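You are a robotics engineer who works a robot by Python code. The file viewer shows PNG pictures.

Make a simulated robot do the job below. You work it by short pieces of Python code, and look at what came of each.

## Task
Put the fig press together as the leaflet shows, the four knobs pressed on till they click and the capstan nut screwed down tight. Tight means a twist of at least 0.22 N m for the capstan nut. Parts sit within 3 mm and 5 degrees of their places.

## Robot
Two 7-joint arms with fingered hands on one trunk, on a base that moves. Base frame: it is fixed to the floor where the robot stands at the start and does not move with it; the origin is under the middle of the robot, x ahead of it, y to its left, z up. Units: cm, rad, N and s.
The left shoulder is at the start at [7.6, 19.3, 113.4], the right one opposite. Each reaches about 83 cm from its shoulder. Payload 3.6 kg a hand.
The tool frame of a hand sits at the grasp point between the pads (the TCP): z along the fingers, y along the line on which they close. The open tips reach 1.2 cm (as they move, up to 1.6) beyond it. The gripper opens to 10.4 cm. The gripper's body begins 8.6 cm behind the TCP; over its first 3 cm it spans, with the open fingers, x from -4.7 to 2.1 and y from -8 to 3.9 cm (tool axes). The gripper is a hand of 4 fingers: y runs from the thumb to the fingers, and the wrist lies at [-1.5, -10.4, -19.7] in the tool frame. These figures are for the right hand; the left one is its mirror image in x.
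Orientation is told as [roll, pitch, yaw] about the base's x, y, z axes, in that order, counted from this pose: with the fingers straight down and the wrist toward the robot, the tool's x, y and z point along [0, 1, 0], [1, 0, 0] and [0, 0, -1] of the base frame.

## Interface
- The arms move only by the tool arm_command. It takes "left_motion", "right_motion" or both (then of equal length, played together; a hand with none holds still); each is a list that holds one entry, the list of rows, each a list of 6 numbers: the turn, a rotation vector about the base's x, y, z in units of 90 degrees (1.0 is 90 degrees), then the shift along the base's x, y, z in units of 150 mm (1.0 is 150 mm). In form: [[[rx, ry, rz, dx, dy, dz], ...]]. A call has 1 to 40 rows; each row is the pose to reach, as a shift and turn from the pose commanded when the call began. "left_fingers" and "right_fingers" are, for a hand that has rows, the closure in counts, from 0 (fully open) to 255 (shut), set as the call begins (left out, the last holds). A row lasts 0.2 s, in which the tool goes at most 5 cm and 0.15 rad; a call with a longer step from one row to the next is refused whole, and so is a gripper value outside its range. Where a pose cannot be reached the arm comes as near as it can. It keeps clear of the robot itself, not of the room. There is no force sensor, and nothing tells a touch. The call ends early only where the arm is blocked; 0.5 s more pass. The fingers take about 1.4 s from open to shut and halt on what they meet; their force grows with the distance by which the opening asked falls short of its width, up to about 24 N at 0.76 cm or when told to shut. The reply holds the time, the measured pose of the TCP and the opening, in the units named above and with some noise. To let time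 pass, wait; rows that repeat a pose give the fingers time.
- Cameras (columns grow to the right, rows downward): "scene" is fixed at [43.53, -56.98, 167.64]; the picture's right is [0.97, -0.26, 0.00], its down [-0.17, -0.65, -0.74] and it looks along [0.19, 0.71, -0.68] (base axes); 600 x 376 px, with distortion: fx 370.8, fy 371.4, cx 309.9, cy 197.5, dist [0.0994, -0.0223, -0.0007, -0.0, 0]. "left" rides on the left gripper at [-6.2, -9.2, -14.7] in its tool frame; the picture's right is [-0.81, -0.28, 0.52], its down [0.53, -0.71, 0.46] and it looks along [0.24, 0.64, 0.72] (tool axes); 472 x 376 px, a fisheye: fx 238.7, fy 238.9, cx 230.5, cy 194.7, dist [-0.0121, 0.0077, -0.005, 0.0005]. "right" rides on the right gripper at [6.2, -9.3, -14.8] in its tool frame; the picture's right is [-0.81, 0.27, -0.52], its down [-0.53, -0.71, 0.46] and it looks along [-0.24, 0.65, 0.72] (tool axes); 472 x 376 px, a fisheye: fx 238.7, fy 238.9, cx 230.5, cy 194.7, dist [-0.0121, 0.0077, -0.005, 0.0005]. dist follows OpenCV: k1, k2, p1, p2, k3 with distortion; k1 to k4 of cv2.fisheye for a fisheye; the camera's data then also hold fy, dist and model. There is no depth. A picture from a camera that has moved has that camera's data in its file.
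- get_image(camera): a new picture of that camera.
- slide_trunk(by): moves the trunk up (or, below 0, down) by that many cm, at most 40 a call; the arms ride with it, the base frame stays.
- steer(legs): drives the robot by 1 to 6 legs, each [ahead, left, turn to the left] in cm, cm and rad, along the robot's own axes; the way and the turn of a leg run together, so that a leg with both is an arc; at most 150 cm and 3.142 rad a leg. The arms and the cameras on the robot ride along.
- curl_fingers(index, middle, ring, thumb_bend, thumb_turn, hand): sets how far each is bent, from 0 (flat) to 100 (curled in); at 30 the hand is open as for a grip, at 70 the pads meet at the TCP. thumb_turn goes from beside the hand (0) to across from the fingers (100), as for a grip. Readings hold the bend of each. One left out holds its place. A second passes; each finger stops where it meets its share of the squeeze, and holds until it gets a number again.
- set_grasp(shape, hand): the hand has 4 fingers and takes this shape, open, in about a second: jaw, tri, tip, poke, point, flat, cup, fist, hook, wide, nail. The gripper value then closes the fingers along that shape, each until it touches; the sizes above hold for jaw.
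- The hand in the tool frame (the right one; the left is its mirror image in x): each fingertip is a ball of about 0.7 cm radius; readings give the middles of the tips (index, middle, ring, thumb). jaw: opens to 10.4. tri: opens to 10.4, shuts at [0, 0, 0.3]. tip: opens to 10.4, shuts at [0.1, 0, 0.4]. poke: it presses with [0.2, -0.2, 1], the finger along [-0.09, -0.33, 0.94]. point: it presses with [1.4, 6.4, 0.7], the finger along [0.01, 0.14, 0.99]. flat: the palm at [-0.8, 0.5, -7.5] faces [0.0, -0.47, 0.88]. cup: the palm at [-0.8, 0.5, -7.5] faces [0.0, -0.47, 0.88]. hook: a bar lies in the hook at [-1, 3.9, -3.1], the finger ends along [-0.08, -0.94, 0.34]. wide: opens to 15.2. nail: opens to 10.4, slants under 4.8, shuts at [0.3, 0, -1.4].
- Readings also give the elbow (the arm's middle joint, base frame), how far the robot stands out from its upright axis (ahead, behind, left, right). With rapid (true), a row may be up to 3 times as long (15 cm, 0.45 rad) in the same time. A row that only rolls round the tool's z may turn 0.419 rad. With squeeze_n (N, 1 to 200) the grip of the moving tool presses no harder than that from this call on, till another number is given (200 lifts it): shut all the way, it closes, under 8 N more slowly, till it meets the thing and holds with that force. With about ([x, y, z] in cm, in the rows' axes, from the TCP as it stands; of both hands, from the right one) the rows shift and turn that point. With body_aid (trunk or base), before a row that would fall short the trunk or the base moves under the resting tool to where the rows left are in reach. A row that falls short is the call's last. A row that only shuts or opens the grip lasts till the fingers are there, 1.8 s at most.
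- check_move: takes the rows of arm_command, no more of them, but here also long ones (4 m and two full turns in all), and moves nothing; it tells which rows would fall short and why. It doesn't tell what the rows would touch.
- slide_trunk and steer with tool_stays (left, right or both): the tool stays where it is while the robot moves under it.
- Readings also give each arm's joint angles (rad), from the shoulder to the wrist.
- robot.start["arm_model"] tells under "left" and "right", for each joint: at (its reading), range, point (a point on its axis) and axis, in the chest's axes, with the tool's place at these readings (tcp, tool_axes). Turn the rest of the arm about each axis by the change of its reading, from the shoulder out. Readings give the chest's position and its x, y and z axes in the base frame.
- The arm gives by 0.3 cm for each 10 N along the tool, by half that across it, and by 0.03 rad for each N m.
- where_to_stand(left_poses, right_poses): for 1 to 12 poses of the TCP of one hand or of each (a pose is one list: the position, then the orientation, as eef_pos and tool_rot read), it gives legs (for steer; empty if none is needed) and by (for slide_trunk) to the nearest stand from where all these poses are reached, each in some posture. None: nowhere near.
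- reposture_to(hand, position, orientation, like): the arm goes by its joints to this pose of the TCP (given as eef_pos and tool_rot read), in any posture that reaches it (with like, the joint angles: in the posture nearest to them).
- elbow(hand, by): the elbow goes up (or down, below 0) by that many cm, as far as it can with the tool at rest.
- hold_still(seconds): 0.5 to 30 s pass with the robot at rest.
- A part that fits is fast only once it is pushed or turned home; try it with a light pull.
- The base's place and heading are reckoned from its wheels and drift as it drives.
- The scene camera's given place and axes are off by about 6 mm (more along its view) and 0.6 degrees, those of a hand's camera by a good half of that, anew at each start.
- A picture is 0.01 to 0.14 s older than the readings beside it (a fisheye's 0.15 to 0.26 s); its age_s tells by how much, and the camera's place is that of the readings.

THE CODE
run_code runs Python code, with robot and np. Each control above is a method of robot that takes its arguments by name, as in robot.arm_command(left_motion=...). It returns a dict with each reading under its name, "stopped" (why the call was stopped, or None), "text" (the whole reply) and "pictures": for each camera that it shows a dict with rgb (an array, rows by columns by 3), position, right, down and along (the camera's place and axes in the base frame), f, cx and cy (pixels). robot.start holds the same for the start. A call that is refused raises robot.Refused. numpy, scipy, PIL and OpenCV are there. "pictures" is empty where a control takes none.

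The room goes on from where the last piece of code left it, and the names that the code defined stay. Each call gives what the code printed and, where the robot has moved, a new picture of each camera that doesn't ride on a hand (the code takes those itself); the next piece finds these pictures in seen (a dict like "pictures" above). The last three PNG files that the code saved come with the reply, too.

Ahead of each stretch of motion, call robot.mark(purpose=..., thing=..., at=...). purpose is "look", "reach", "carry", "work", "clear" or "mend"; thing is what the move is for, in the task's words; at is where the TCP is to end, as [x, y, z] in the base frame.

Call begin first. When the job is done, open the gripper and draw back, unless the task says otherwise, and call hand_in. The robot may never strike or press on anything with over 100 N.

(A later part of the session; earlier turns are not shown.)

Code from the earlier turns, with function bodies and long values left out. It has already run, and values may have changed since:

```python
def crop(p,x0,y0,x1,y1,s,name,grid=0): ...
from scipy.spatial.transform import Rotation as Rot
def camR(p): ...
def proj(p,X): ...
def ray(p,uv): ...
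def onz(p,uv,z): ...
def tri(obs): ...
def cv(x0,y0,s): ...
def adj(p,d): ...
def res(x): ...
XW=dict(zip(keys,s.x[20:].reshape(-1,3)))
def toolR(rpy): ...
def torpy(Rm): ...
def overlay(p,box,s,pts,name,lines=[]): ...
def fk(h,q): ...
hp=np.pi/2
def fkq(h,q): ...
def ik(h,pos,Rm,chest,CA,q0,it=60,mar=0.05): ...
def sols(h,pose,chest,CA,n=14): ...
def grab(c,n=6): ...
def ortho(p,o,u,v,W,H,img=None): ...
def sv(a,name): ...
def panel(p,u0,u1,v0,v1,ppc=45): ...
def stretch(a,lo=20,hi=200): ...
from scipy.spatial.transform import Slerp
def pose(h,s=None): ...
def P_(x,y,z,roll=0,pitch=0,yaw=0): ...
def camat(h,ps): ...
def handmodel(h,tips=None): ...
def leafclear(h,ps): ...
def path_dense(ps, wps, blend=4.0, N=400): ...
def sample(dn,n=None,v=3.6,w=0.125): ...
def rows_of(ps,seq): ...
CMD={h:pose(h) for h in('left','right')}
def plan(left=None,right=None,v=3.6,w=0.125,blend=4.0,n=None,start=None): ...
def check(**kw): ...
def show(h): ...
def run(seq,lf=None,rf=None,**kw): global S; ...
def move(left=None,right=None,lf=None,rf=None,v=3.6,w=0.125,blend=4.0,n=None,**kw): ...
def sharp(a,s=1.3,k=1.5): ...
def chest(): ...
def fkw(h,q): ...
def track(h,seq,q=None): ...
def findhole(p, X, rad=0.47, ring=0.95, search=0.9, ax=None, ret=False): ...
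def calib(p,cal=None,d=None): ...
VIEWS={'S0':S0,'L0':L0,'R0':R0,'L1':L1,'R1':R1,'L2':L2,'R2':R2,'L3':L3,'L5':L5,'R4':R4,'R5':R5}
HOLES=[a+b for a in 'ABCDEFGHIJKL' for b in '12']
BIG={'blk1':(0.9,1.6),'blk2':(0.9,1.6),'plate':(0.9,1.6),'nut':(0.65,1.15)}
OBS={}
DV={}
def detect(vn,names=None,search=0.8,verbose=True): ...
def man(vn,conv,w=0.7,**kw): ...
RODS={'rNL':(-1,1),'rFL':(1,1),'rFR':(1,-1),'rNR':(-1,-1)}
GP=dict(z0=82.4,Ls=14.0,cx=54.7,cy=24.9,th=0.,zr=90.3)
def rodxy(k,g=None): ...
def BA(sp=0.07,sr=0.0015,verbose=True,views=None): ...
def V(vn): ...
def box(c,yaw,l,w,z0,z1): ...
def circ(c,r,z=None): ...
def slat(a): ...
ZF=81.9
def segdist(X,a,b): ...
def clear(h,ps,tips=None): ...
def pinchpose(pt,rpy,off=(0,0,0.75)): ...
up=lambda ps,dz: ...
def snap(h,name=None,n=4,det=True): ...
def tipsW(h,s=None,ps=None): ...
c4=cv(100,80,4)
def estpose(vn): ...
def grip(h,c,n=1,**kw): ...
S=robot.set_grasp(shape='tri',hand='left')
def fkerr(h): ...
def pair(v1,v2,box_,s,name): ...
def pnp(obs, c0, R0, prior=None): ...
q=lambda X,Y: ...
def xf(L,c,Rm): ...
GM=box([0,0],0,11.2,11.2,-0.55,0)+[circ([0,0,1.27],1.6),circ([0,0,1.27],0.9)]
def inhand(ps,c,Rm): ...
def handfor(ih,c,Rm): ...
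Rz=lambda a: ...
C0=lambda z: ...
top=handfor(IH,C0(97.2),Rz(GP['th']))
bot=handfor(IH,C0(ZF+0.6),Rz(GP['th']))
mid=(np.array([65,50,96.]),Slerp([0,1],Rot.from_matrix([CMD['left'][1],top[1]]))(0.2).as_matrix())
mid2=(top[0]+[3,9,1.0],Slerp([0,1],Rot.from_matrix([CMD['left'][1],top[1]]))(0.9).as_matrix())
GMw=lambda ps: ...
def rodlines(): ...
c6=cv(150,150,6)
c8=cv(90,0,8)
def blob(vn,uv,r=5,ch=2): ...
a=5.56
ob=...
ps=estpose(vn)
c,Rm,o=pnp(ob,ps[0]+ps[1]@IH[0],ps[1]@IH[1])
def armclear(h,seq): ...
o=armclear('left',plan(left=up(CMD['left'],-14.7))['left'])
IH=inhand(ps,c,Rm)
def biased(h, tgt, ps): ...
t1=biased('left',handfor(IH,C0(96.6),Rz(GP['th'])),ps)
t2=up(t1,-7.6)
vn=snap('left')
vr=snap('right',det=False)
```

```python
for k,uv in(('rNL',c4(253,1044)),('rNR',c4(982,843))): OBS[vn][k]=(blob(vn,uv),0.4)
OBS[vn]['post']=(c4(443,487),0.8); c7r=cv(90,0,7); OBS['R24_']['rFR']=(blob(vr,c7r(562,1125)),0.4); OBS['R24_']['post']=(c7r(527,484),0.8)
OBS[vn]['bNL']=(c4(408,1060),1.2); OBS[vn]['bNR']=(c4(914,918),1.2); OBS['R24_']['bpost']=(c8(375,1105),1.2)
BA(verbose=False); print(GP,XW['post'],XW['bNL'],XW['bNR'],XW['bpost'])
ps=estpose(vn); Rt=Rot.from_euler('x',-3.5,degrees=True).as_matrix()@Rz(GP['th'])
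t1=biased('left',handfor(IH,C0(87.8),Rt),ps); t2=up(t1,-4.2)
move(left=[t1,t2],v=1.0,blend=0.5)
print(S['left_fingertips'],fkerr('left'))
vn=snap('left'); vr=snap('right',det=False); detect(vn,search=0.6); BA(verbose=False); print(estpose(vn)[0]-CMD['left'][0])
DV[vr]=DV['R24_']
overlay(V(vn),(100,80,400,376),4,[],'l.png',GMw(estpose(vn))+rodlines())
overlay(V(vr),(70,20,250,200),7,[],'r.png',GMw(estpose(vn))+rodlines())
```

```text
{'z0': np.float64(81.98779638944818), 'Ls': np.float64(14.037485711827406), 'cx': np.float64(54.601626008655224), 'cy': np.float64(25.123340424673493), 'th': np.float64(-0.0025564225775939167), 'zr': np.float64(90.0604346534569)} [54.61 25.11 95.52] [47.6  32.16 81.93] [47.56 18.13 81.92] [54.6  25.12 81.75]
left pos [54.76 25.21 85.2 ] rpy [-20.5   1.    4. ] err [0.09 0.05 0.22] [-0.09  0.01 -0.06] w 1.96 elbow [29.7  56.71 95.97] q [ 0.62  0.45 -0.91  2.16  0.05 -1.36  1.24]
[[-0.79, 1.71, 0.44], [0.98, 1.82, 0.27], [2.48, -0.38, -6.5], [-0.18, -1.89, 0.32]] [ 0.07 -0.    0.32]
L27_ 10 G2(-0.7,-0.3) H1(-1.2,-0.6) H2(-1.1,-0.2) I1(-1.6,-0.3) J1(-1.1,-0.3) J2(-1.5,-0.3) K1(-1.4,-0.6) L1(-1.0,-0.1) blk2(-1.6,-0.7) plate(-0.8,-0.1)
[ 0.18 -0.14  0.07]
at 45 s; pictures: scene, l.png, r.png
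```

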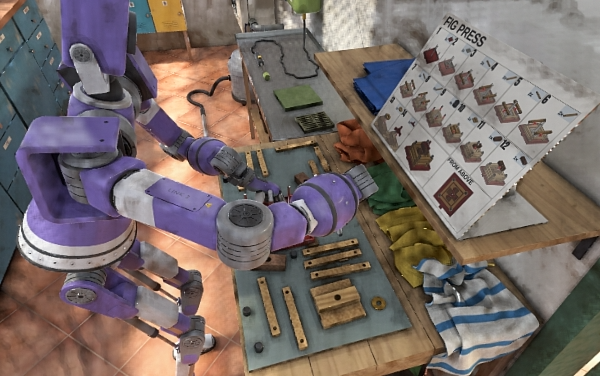

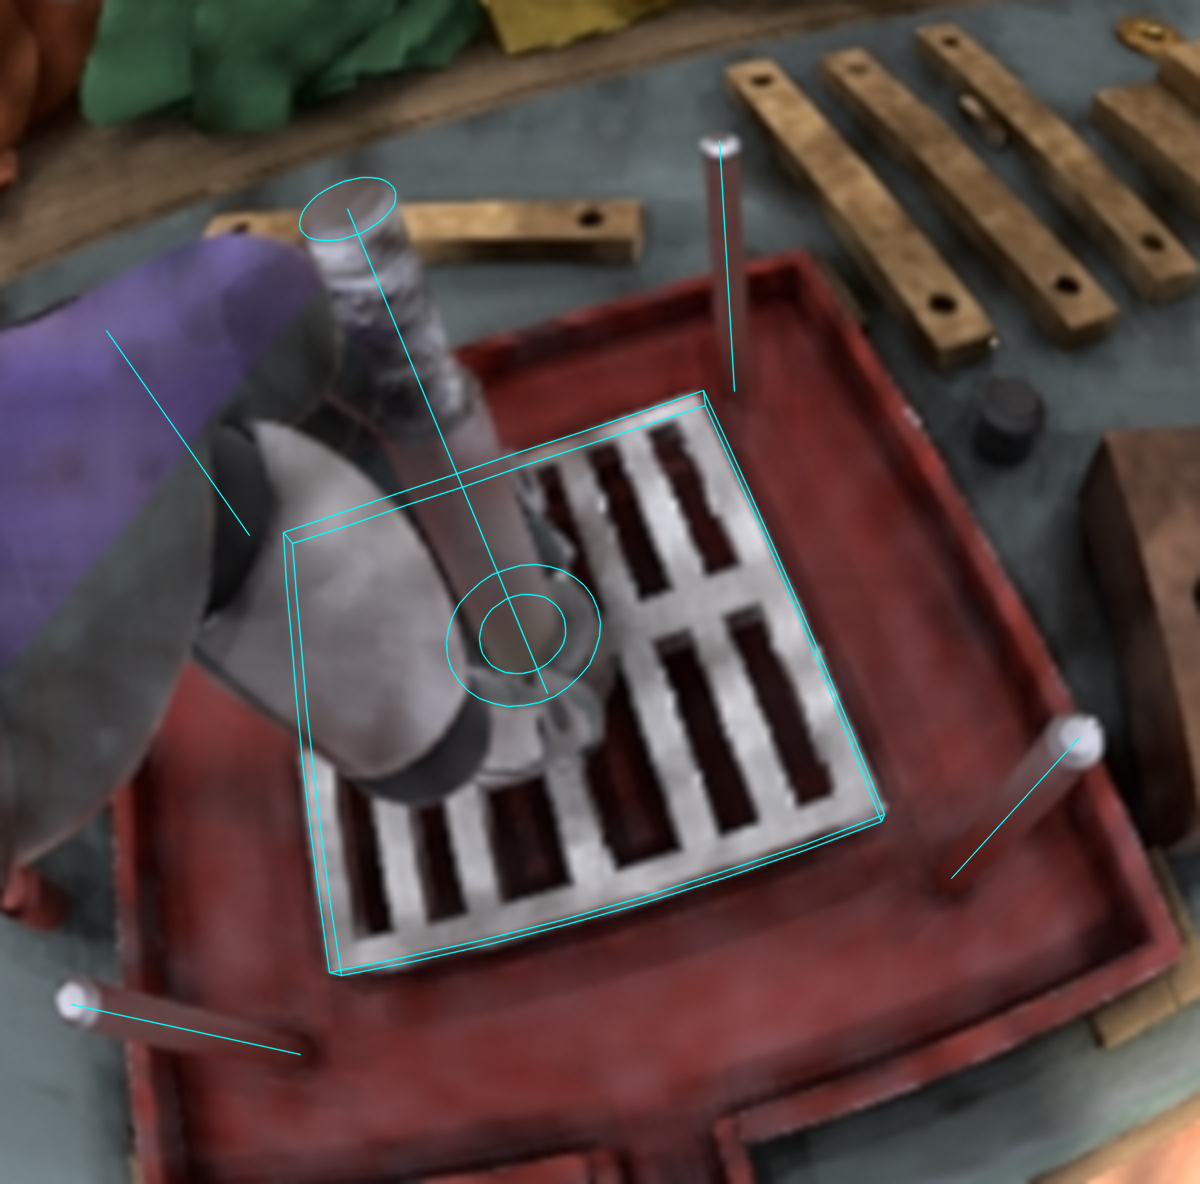

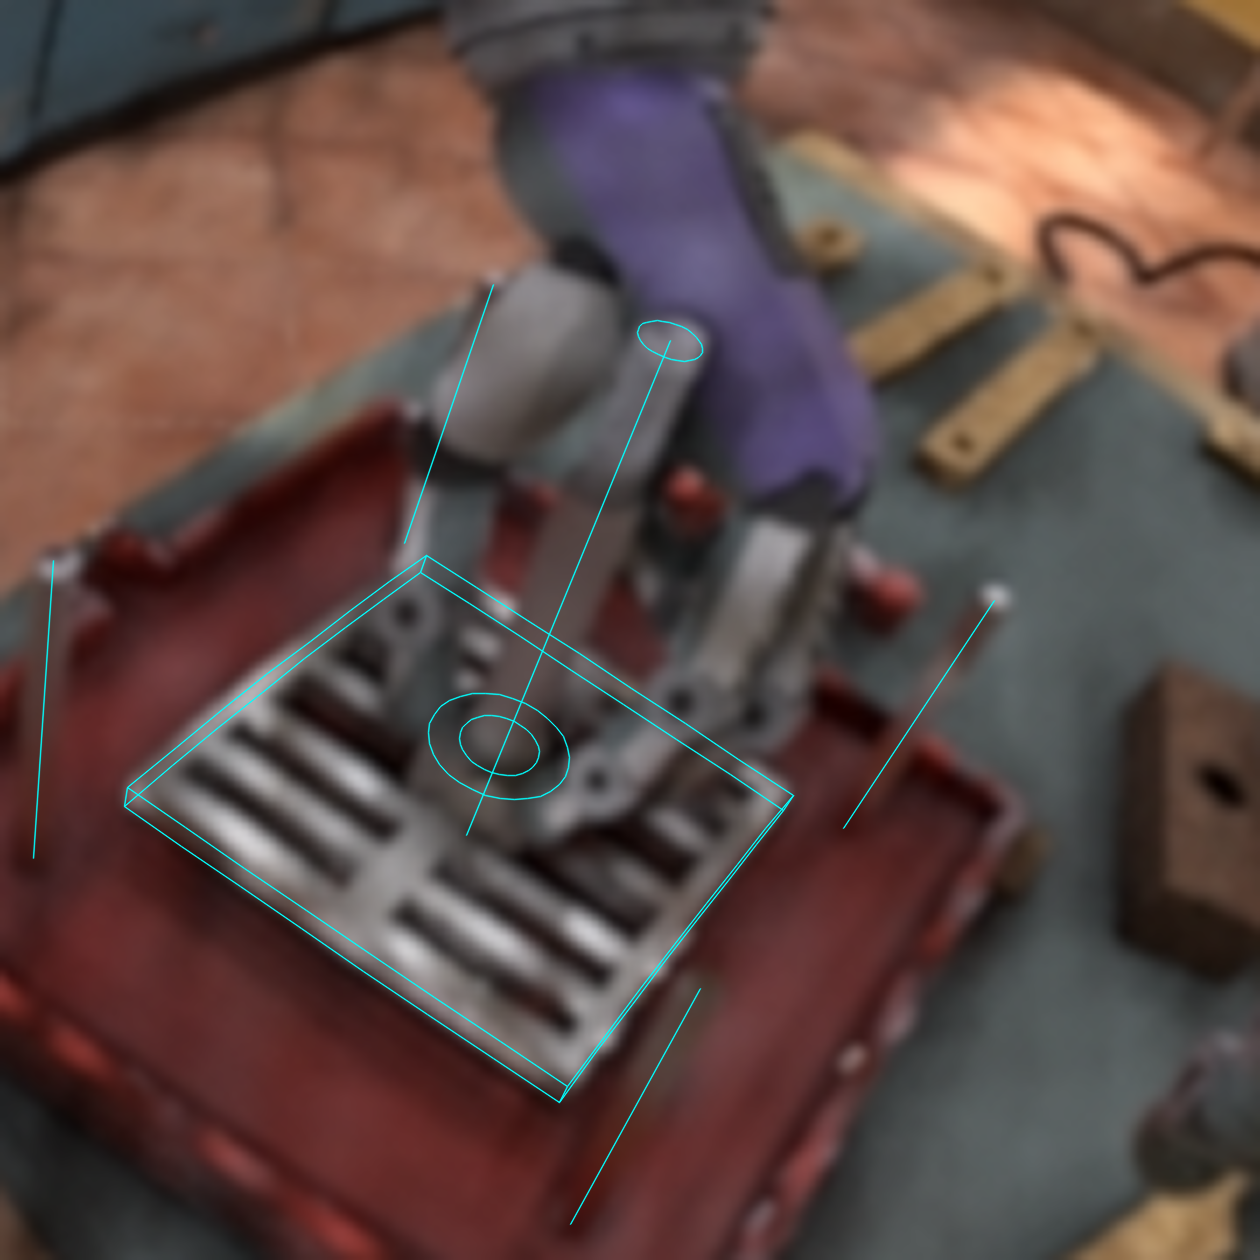

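```python
OBS[vn]['rNL']=(blob(vn,c4(76,1002),6),0.6); OBS[vn]['rNR']=(c4(1080,740),0.7); OBS[vn]['rFR']=(c4(720,146),0.6); OBS[vn]['post']=(c4(350,208),1.0)
OBS[vn]['bNL']=(c4(303,1050),1.5); OBS[vn]['bNR']=(c4(950,882),1.5)
move(left=up(CMD['left'],-1.2),v=0.7)
print(S['left_fingertips'],fkerr('left'))
robot.mark(purpose="clear",thing="drain grate",at=(CMD['left'][0]+[0,3,17]).tolist())
grip('left',135)
print(S['left_fingertips'],fkerr('left'))
vn=snap('left'); detect(vn,search=0.6); BA(verbose=False); print(estpose(vn)[0]-CMD['left'][0],GP)
overlay(V(vn),(100,80,400,376),4,[],'l.png',xf(GM,C0(82.35),Rz(GP['th']))+rodlines())
```

```text
left pos [54.69 25.11 84.17] rpy [-20.4   0.8   3.9] err [ 0.02 -0.05  0.39] [-0.03 -0.16 -0.11] w 1.98 elbow [29.36 56.95 95.86] q [ 0.61  0.45 -0.91  2.13  0.04 -1.32  1.25]
[[-0.86, 1.58, 0.35], [0.96, 1.63, 0.34], [2.48, -0.38, -6.5], [-0.1, -1.96, 0.36]] [0.13 0.05 0.52]
left pos [54.83 25.28 84.17] rpy [-20.5   1.3   4.1] err [0.16 0.12 0.39] [-0.18  0.35  0.12] w 5.19 elbow [29.27 56.89 95.7 ] q [ 0.61  0.45 -0.91  2.13  0.05 -1.32  1.24]
[[-0.96, 3.17, 0.43], [0.93, 3.17, 0.42], [2.57, -0.69, -5.57], [0.04, -3.71, 0.24]] [0.03 0.11 0.37]
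L29_ 10 G1(0.7,-1.1) G2(0.7,-1.4) H1(0.5,-1.9) H2(0.3,-1.3) I1(0.3,-1.9) J1(0.5,-1.5) J2(0.1,-1.1) K1(0.8,-2.3) L1(0.4,-1.8) blk2(0.8,-2.6)
[ 0.23 -0.    0.15] {'z0': np.float64(82.00184514920004), 'Ls': np.float64(14.038540592581892), 'cx': np.float64(54.604223896592934), 'cy': np.float64(25.11589557856286), 'th': np.float64(-0.0020700728558723006), 'zr': np.float64(90.0574375165204)}
at 47 s; pictures: scene, l.png
```

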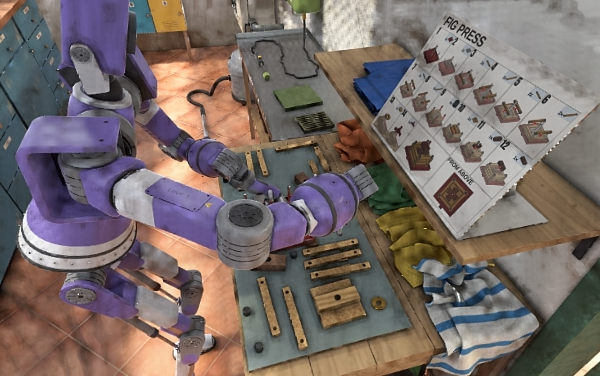

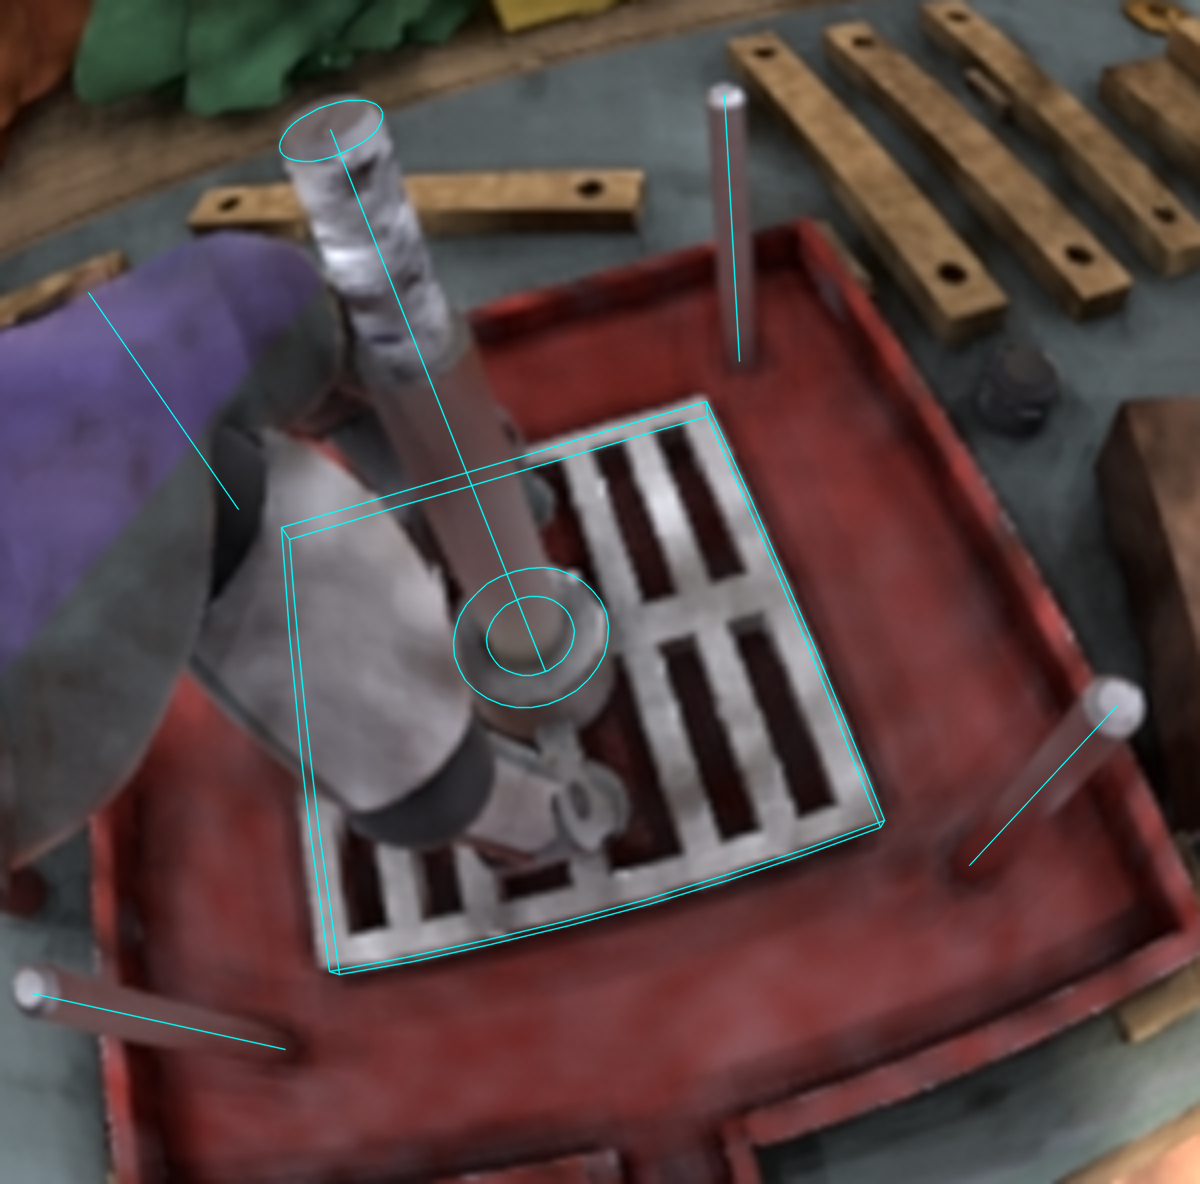

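```python
t=CMD['left']
wp=[(t[0]+[0,0.5,9.5],t[1]),(t[0]+[-1,8,13],toolR([-0.25,0,0])),P_(49,46,96,0,0,-0.15)]
seq=check(left=wp); print([min(clear('left',p,S['left_fingertips']).values()) for p in seq['left']])
run(seq,lf=150)
vl=snap('left'); detect(vl,search=0.6); BA(verbose=False)
def slatpose(a,yawnear,ztcp=82.5,dy=0.0,dx=0.0):
    c,y=slat(a); yaw=y-hp
    yaw=yaw+np.pi*np.round((yawnear-yaw)/np.pi); Rm=toolR([0,0,yaw])
    return (np.array([c[0],c[1],ztcp])+Rm@[dx,dy,0],Rm)
gH=slatpose('H',hp,dy=0.25); print(gH[0],np.degrees(torpy(gH[1])),GP['z0'])
FAR=lambda z,yaw:P_(GP['cx']+7,GP['cy'],z,0,0,yaw)
check(right=[up(gH,3),gH,up(gH,11),P_(68,20,95,0,0,2.5),FAR(93,np.pi),FAR(84,np.pi)],blend=1)
overlay(V(vl),(200,0,472,300),4,[],'l.png',xf(GM,C0(82.35),Rz(GP['th']))+rodlines())
```

```text
left 11 left hand would fall short: row 7, 8, 9, 10, 11 (row 7: joint 4 at its end (1 is at the shoulder); short by 2.2 cm and 0.052 rad; the last pose is in reach with the trunk moved by 5.0 cm; with body_aid the robot looks for a place from which the rows are in reach)
left fingertips at the last pose, as now bent (base frame): [[51.9, 44.7, 95.6], [52.3, 46.5, 95.6], [48.7, 48.6, 101.6], [45.4, 46.6, 95.7]]
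[0.5, 0.8, 1.7, 1.9, 3.6, 5.5, 6.8, 8.8, 11.2, 12.4, 13.1]
left pos [53.31 34.7  96.55] rpy [-12.3  -0.1  -0.9] err [  4.31 -11.3    0.55] [-12.29   0.91   7.64] w 4.24 elbow [ 32.23  62.99 100.86] q [ 0.74  0.66 -0.65  2.51  0.42 -1.7   1.09]
L30_ 14 A1(-1.2,-0.2) A2(-0.8,-0.2) B1(-1.0,-0.6) B2(-0.8,-0.3) C2(-0.7,-0.2) H1(-0.7,0.1) H2(-0.9,0.4) I1(-0.9,0.3) I2(-1.1,0.4) J1(-0.9,0.3) K1(-0.8,0.3) L1(-0.9,0.3) blk2(-0.7,0.5) plate(-0.8,0.6)
[69.47 11.25 82.5 ] [ 0.    0.   89.79] 82.02868876844309
right 23 every row is in reach
right fingertips at the last pose, as now bent (base frame): [[55.8, 24.3, 83.7], [55.7, 26.0, 83.6], [62.3, 27.6, 89.5], [67.6, 25.1, 83.8]]
at 49 s; pictures: scene, l.png
```

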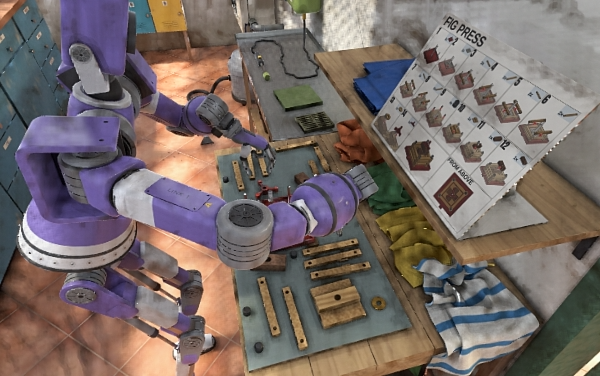

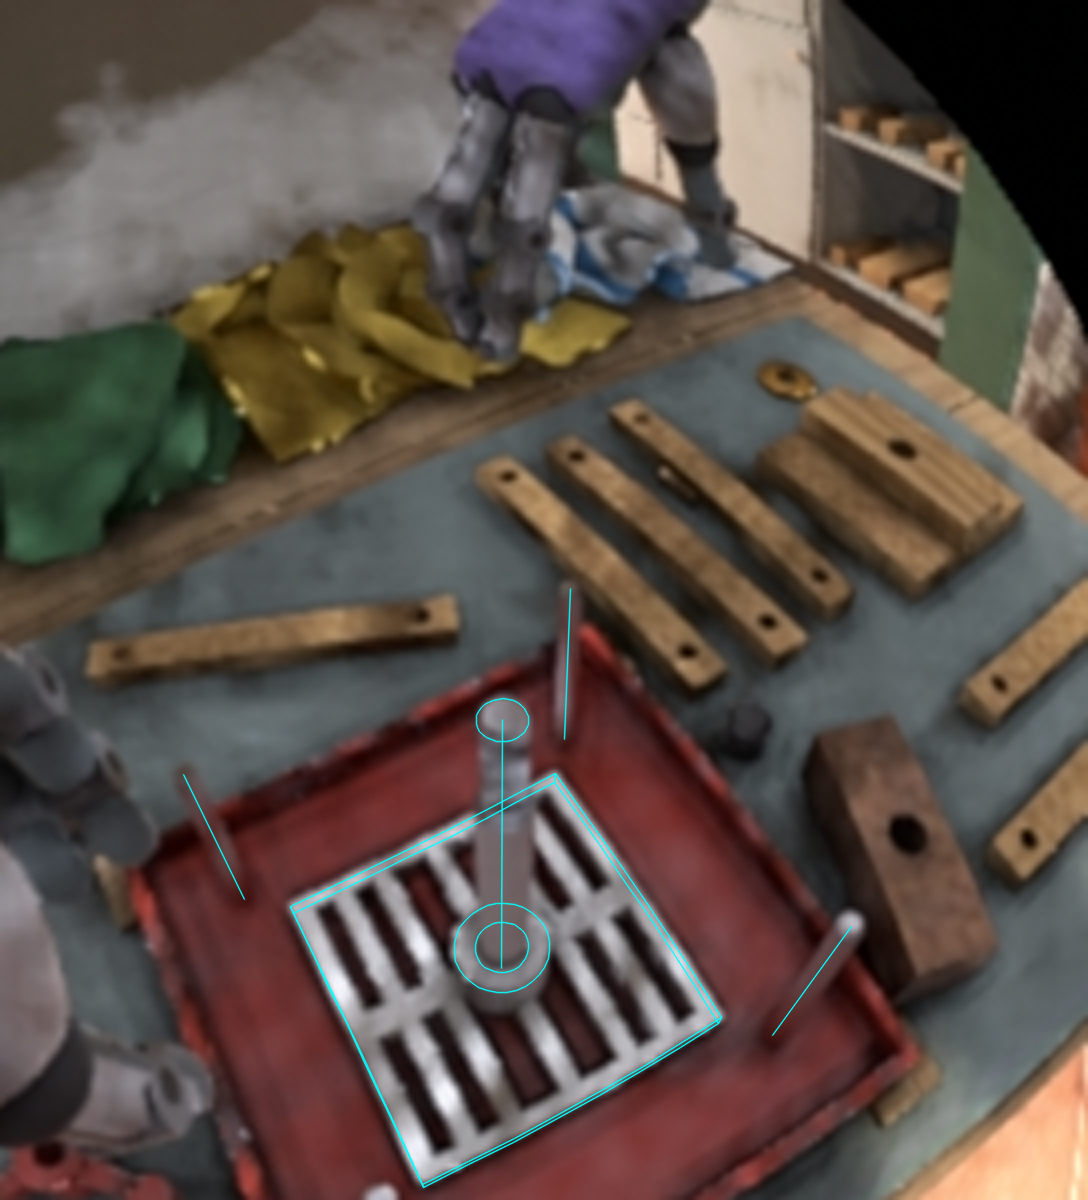

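```python
import re
print(S['text'][:400])
def cmdtips(h):
    r=robot.check_move(**{h+'_motion':[[[0,0,0,0,0,0]]]})
    return r
r=cmdtips('left'); print({k:v for k,v in r.items() if k!='pictures'}); print(tipsW('left')); print(tipsW('left',ps=seq['left'][6]))
```

```text
time_s: 49.1
left_eef_pos: [53.31, 34.7, 96.55]
left_tool_rot: [-0.215, -0.002, -0.016]
left_width: 4.24
left_shape: tri
left_bend: [54.0, 54.0, 95.0, 54.0, 100.0]
left_fingertips: [[-0.85, 2.86, 0.38], [0.83, 2.8, 0.36], [2.54, -0.73, -5.54], [-0.03, -2.87, 0.28]]
left_joint angles: [0.744, 0.661, -0.654, 2.512, 0.422, -1.698, 1.086]
left_elbow: [32.23, 62.99, 100.86]
left hand out of reach, appr
{'stopped': None, 'text': 'every row is in reach\nleft fingertips at the last pose, as now bent (base frame): [[56.0, 33.7, 96.2], [56.0, 35.4, 95.8], [52.6, 38.3, 101.2], [50.3, 34.7, 96.1]]', 'every row is in reach': '', 'left fingertips at the last pose, as now bent (base frame)': [[56.0, 33.7, 96.2], [56.0, 35.4, 95.8], [52.6, 38.3, 101.2], [50.3, 34.7, 96.1]]}
[[ 56.16  33.74  96.37]
 [ 56.12  35.39  96.03]
 [ 52.63  38.37 101.42]
 [ 50.44  34.66  96.28]]
[[ 55.21  35.67  96.35]
 [ 55.21  37.32  96.07]
 [ 51.78  40.21 101.55]
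 [ 49.51  36.73  96.28]]
at 49 s; pictures: scene
```

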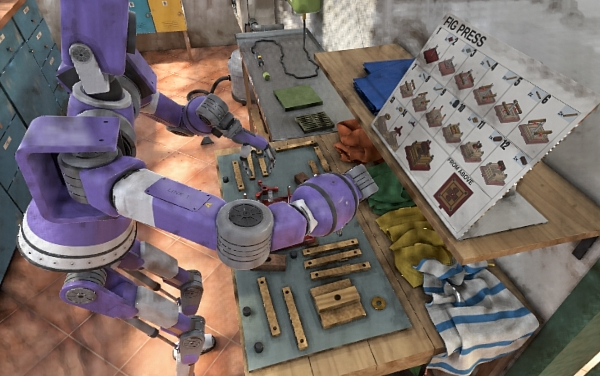

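```python
def sync(h):
    r=cmdtips(h); k=[k for k in r if 'fingertips at the last' in k][0]
    t,Rm=pose(h); d=(np.array(r[k])-tipsW(h)).mean(0); old=CMD[h][0]; CMD[h]=(t+d,Rm); print('sync',h,old,'->',CMD[h][0])
sync('left')
def ok(seq):
    good=True
    for h in seq:
        r=robot.check_move(**{h+'_motion':[rows_of(CMD[h],seq[h])]})
        if 'every row is in reach' not in r['text']: print(h,r['text']); good=False
    return good
def move(left=None,right=None,lf=None,rf=None,v=3.6,w=0.125,blend=4.0,n=None,**kw):
    seq=plan(left,right,v,w,blend,n)
    if not ok(seq): raise RuntimeError('not in reach; nothing moved')
    run(seq,lf,rf,**kw)
    if 'out of reach' in S['text'] or S['stopped']: print(S['text']); raise RuntimeError('fell short')
    return S
gH=slatpose('H',hp,ztcp=82.55,dy=0.25)
robot.mark(purpose="reach",thing="slat",at=gH[0].tolist())
move(left=[P_(57,41,96,-0.1,0,-0.05),P_(57.5,50,95.5,0,0,-0.1)],right=[up(gH,6),up(gH,2.0)],rf=172,n=7)
vr=snap('right'); detect(vr,search=0.6); vl=snap('left'); detect(vl,search=0.6); BA(verbose=False)
print(S['right_fingertips'],estpose(vr)[0]-CMD['right'][0],fkerr('right'))
def slatL(a):
    c,y=slat(a); return box(c,y,17,2.2,GP['z0']-1.2,GP['z0'])+[circ(XW[a+'1'],.47),circ(XW[a+'2'],.47)]
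overlay(V(vr),(80,100,380,376),4,[(x,'') for x in tipsW('right',ps=estpose(vr))],'r.png',slatL('H')+slatL('I'))
```

```text
sync left [49. 46. 96.] -> [53.2  34.68 96.35]
left pos [57.64 50.03 95.57] rpy [-0.1  0.1 -5.7] err [0.14 0.03 0.07] [-0.11  0.07  0.06] w 4.24 elbow [ 27.14  72.51 109.84] q [ 0.62  1.1  -0.4   2.34  0.72 -1.34  0.78]
right pos [69.48 11.27 84.49] rpy [ 0.2  0.  89.8] err [ 0.01  0.02 -0.06] [0.   0.23 0.05] w 3.26 elbow [ 45.95  -9.04 114.23] q [ 1.59  0.63 -1.6   1.09  2.1  -1.01 -1.39]
R31_ 6 H1(0.8,1.5) H2(1.4,2.0) I1(1.2,1.5) I2(1.6,1.5) J1(1.2,2.1) blk2(0.4,1.2)
L32_ 12 A2(-2.0,0.4) B1(-2.6,-0.2) B2(-2.4,-0.0) C1(-2.4,-0.1) C2(-2.4,0.0) E2(-3.0,0.2) F2(-1.8,-0.8) G1(-1.9,-0.6) G2(-1.9,-0.5) H1(-1.1,-0.8) blk1(-2.3,-0.5) nut(-2.1,-0.0)
[[0.89, 2.27, 0.39], [-0.9, 2.34, 0.33], [-2.53, -0.75, -5.48], [0.0, -2.46, 0.31]] [-0.19  0.13 -0.1 ] [-0.04 -0.06 -0.09]
at 51 s; pictures: scene, r.png
```

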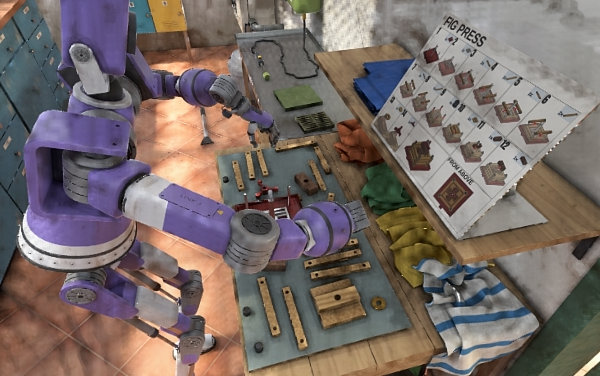

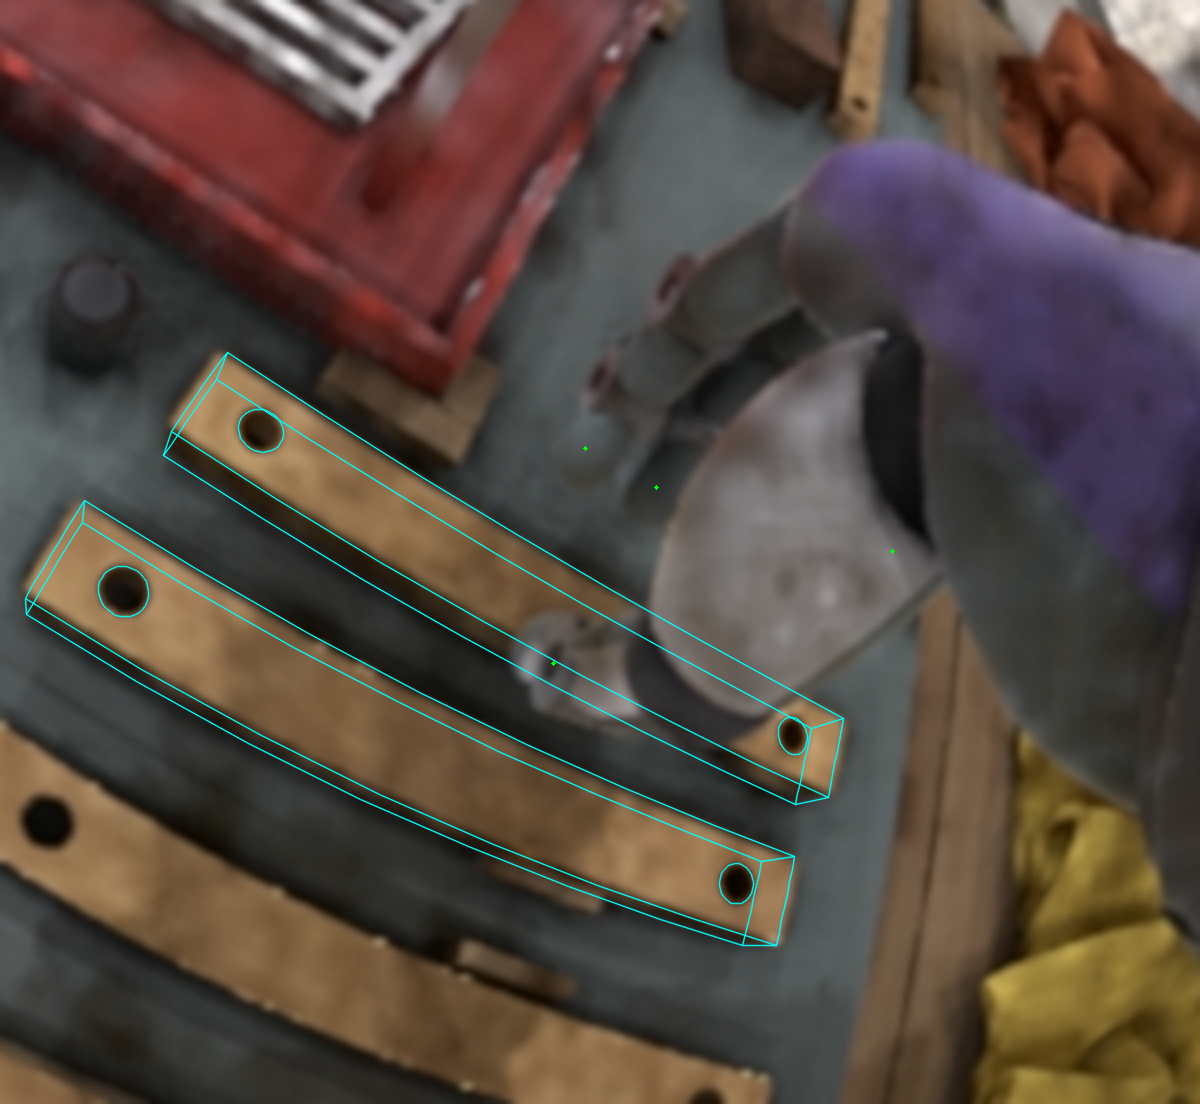

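```python
print('foot',onz(V(vr),cv(80,100,4)(458,462),81.3),onz(V(vr),cv(80,100,4)(500,370),81.3))
gH=slatpose('H',hp,ztcp=82.42,dy=0.05,dx=0.5); print(gH[0])
move(right=gH,v=1.0)
print(S['right_fingertips'],fkerr('right'))
grip('right',255,n=3)
print(S['right_fingertips'],fkerr('right'),S['time_s'])
for v_ in VIEWS: pass
XW0=dict(XW); GONE=set()
vr=snap('right'); detect(vr,[k for k in HOLES+list(BIG) if k[0]!='H'],search=0.6); BA(verbose=False)
print(estpose(vr)[0]-CMD['right'][0],findhole(V(vr),XW['H1']),XW['H1'])
overlay(V(vr),(80,100,380,376),4,[(x,'') for x in tipsW('right',ps=estpose(vr))],'r.png',slatL('H')+slatL('I'))
```

```text
foot [[66.61 13.48 81.3 ]] [[66.56 16.4  81.3 ]]
[69.02 11.03 82.42]
right pos [68.96 11.18 82.44] rpy [ 0.2  0.  89.8] err [-0.06  0.15  0.02] [0.   0.23 0.12] w 3.28 elbow [ 45.59  -8.67 113.72] q [ 1.57  0.62 -1.64  1.06  2.14 -0.97 -1.44]
[[1.01, 2.45, 0.36], [-0.9, 2.34, 0.33], [-2.53, -0.75, -5.48], [0.0, -2.46, 0.31]] [0.04 0.01 0.02]
right pos [68.95 11.17 82.43] rpy [ 0.2  0.  89.8] err [-0.07  0.14  0.01] [0.   0.23 0.12] w 1.32 elbow [ 45.59  -8.67 113.72] q [ 1.57  0.62 -1.64  1.06  2.13 -0.97 -1.44]
[[0.88, 1.4, 0.4], [-0.79, 1.36, 0.46], [-2.49, -0.76, -5.98], [0.03, -1.41, 0.31]] [ 0.04 -0.08  0.01] 54.1
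R33_ 4 I1(-0.2,1.0) I2(1.9,1.3) J1(-0.1,1.8) blk2(-0.9,-0.8)
[-0.23  0.14  0.02] (array([159.1 , 193.99]), 0.9673252701759338, 124.11181640625, array([62.48, 11.32, 82.27])) [62.53 11.01 82.27]
at 54 s; pictures: scene, r.png
```

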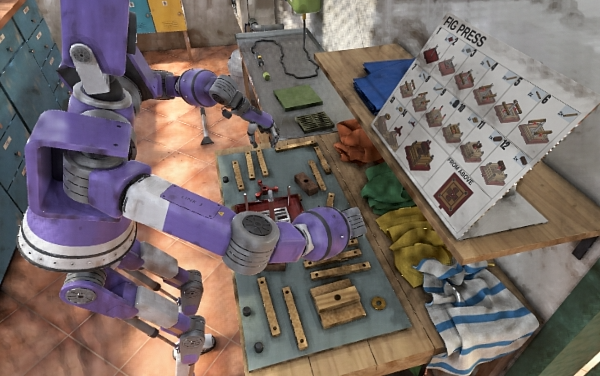

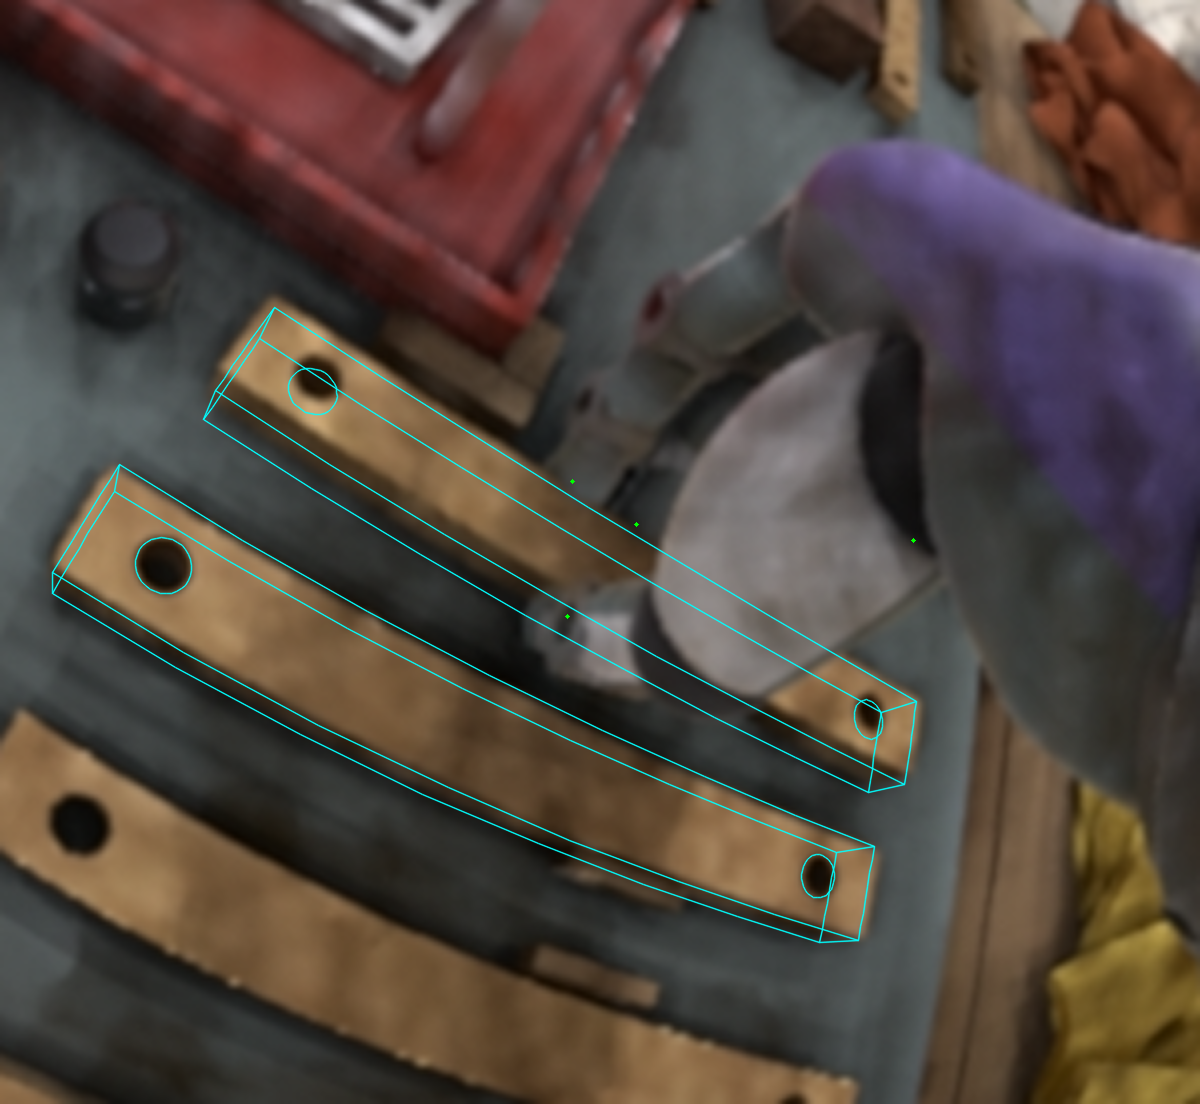

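```python
BA()
def live(): return [k for k in HOLES+list(BIG) if k not in GONE]
GONE|={'H1','H2'}
h1=findhole(V(vr),XW['H1']); h2=findhole(V(vr),XW['H2'],ring=0.8); print(h1,h2,np.linalg.norm(h1[3]-h2[3]))
ps=estpose(vr); HT=[ps[1].T@(h[3]-ps[0]) for h in(h1,h2)]; print('holes in tool',HT)
def slat_ih(HT):
    c=(HT[0]+HT[1])/2; x=HT[0]-HT[1]; x/=np.linalg.norm(x); z=np.array([0,0,-1.]); z-=x*(x@z); z/=np.linalg.norm(z)
    return c,np.c_[x,np.cross(z,x),z]
def slotpose(k1,k2,z):
    a,b=rodxy(k1),rodxy(k2); d=a-b; c=(a+b)/2; c[2]=z
    return c,Rz(np.arctan2(d[1],d[0]))
IH=slat_ih(HT); tg=handfor(IH,*slotpose('rFR','rFL',GP['zr']+1.2+1.0)); print(tg[0],np.degrees(torpy(tg[1])))
```

```text
scene [ 0.37 -0.03 -0.64] [0.28 0.62 0.19]
left [ 0.09  0.11 -1.05] [ 0.24  0.1  -0.22]
right [ 0.    0.13 -0.14] [ 0.18  0.03 -0.18]
pre [ 0.39  0.23 -0.  ] {'z0': 82.268, 'Ls': 14.0208, 'cx': 54.7143, 'cy': 25.0791, 'th': -0.0018, 'zr': 90.2897} sd [0.13 0.02 0.06 0.06 0.   0.13]
S0 50 rms 0.37  []
L0 43 rms 0.51 [-0.01  0.04 -0.06  0.04  0.04  0.06] []
R0 43 rms 0.52 [-0.01  0.05 -0.06  0.04  0.02 -0.03] []
L1 10 rms 0.74 [ 0.04 -0.08 -0.02 -0.18 -0.04  0.01] []
R1 8 rms 0.58 [-0.01 -0.01  0.05  0.02 -0.02 -0.02] []
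L2 13 rms 0.62 [ 0.02  0.04 -0.02  0.07 -0.01 -0.03] []
R2 19 rms 0.55 [ 0.05  0.09 -0.09  0.13 -0.03  0.01] []
L3 20 rms 0.65 [ 0.03 -0.03  0.01 -0.06 -0.    0.08] []
L5 25 rms 0.55 [-0.07  0.02 -0.04  0.04  0.04  0.04] []
R4 11 rms 1.17 [ 0.17 -0.2   0.07 -0.19 -0.24  0.04] ['I2']
R5 21 rms 0.54 [-0.02 -0.06  0.08 -0.03  0.01 -0.  ] []
L11_ 12 rms 1.33 [-0.02  0.13  0.12  0.02 -0.06 -0.05] ['E2']
L12_ 7 rms 0.42 [ 0.06 -0.07  0.02 -0.04 -0.03  0.04] []
L14_ 9 rms 0.63 [-0.01 -0.06 -0.02 -0.02  0.05 -0.06] []
L15_ 9 rms 0.56 [-0.01 -0.07  0.02 -0.05  0.01 -0.09] []
L16_ 9 rms 0.48 [ 0.06 -0.01 -0.04  0.04 -0.01 -0.04] []
L17_ 10 rms 0.30 [-0.07 -0.03  0.07 -0.07  0.01 -0.01] []
L19_ 8 rms 0.49 [ 0.05  0.05  0.01  0.06 -0.05 -0.02] []
L20_ 8 rms 0.39 [ 0.05  0.05 -0.02  0.1  -0.01  0.05] []
L21_ 9 rms 0.70 [-0.01  0.06 -0.04  0.03  0.01  0.07] []
L23_ 20 rms 0.62 [ 0.02  0.14 -0.1   0.09 -0.03  0.08] []
R24_ 13 rms 0.69 [-0.01 -0.04  0.04 -0.05  0.03 -0.03] []
L25_ 18 rms 0.70 [-0.01 -0.02  0.24  0.02 -0.08  0.03] []
L27_ 16 rms 0.59 [-0.03 -0.04  0.05 -0.04  0.04 -0.03] []
L29_ 10 rms 0.32 [-0.07  0.1  -0.07  0.11  0.03 -0.  ] []
L30_ 14 rms 0.44 [-0.04 -0.02  0.02 -0.09  0.   -0.01] []
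R31_ 6 rms 0.54 [-0.07  0.02  0.02  0.02  0.05  0.05] []
L32_ 12 rms 0.88 [-0.05 -0.1  -0.15 -0.07  0.11 -0.07] ['E2']
R33_ 4 rms 0.45 [-0.02  0.08 -0.12  0.01  0.03  0.01] []
(array([159.1 , 193.99]), 0.9672770500183105, 124.1065673828125, array([62.49, 11.32, 82.28])) (array([297.01, 277.42]), 0.9837676882743835, 111.73406982421875, array([76.56, 11.15, 82.26])) 14.07154306904301
holes in tool [array([6.3 , 0.12, 0.19]), array([-7.77, -0.  ,  0.15])]
[61.79 24.33 92.66] [   0.19   -0.   -179.61]
at 54 s; pictures: none, as the robot has not moved
```

```python
ZF=82.05
def partclear(ps,ih,pts):
    X=ps[0]+(ih[0]+pts@ih[1].T)@ps[1].T; o=[]
    for k in list(RODS)+['post']:
        a=XW[k]; o.append(segdist(X,a,np.array([a[0],a[1],ZF])).min()-(0.8 if k=='post' else 0.35))
    return round(float(min(o)),1)
SLP=np.array([[x,y,z] for x in np.linspace(-8.5,8.5,18) for y in(-1.1,0,1.1) for z in(0,-1.2)])
def audit(h,seq,ih=None,pts=None):
    tips=S[h+'_fingertips']; print(h,'hand',[min(clear(h,p,tips).values()) for p in seq[h]])
    if ih is not None: print(h,'part',[partclear(p,ih,SLP if pts is None else pts) for p in seq[h]])
def blendR(A,B,k): return Slerp([0,1],Rot.from_matrix([A,B]))(k).as_matrix()
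t1=biased('right',tg,ps); p0=CMD['right']
wp=[up(p0,4),(np.array([69,15,94.]),blendR(p0[1],t1[1],0.35)),(t1[0]+[1.5,-1,1.5],blendR(p0[1],t1[1],0.93)),t1]
seq=plan(right=wp,v=3.0); audit('right',seq,IH); print(ok(seq),len(seq['right']))
robot.mark(purpose="carry",thing="slat",at=[61.8,24.3,84.0])
move(right=wp,v=3.0)
print(S['right_fingertips'],fkerr('right'))
vq=vr
vr=snap('right'); vl=snap('left'); detect(vr,live(),search=0.6); detect(vl,live(),search=0.6); BA(verbose=False); print(DV[vr],DV[vl])
SM=box([0,0],0,17,2.2,-1.2,0)+[circ([7.02,0,0],.47),circ([-7.02,0,0],.47)]
def held(ps,ih,M): return xf(M,ps[0]+ps[1]@ih[0],ps[1]@ih[1])
ps=estpose(vr)
overlay(V(vr),(80,100,380,376),4,[],'r.png',held(ps,IH,SM)+rodlines())
overlay(V(vl),(280,40,472,220),7,[],'l.png',held(ps,IH,SM)+rodlines())
```

```text
right hand [6.1, 5.9, 5.4, 5.3, 5.4, 5.6, 5.3, 4.5, 3.9, 3.5, 3.3, 3.4, 3.8, 4.1, 2.9, 2.2]
right part [5.4, 5.4, 5.4, 5.2, 5.1, 5.1, 4.9, 4.2, 3.6, 3.0, 2.5, 2.2, 2.1, 2.0, 1.2, 0.7]
True 16
right pos [62.02 24.15 92.63] rpy [   0.2    0.  -179.5] err [ 0.   -0.04 -0.01] [-0.22  0.05  0.23] w 1.31 elbow [ 51.58   6.77 118.53] q [ 1.79  0.09 -1.72  0.93  2.02 -1.79 -2.3 ]
[[0.88, 1.4, 0.4], [-0.79, 1.36, 0.46], [-2.52, -0.54, -6.61], [0.03, -1.41, 0.31]] [-0.08  0.16  0.16]
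R34_ 9 C2(0.2,-0.7) G2(1.2,1.3) I1(-0.2,1.0) J1(-0.3,1.2) K1(-0.6,0.6) K2(-0.9,0.4) L1(-0.5,0.6) L2(-1.0,0.9) blk2(-0.5,0.3)
L35_ 10 A2(-0.0,0.3) B1(-0.4,0.2) B2(-0.2,0.2) C1(-0.3,0.2) C2(-0.3,0.2) E2(-0.3,-0.0) F2(-0.4,-0.0) G1(-0.1,-0.1) blk1(-0.2,0.0) nut(0.1,0.1)
[-0.03 -0.04 -0.   -0.    0.   -0.  ] [ 0.02 -0.01 -0.05 -0.    0.   -0.  ]
at 58 s; pictures: scene, r.png, l.png
```

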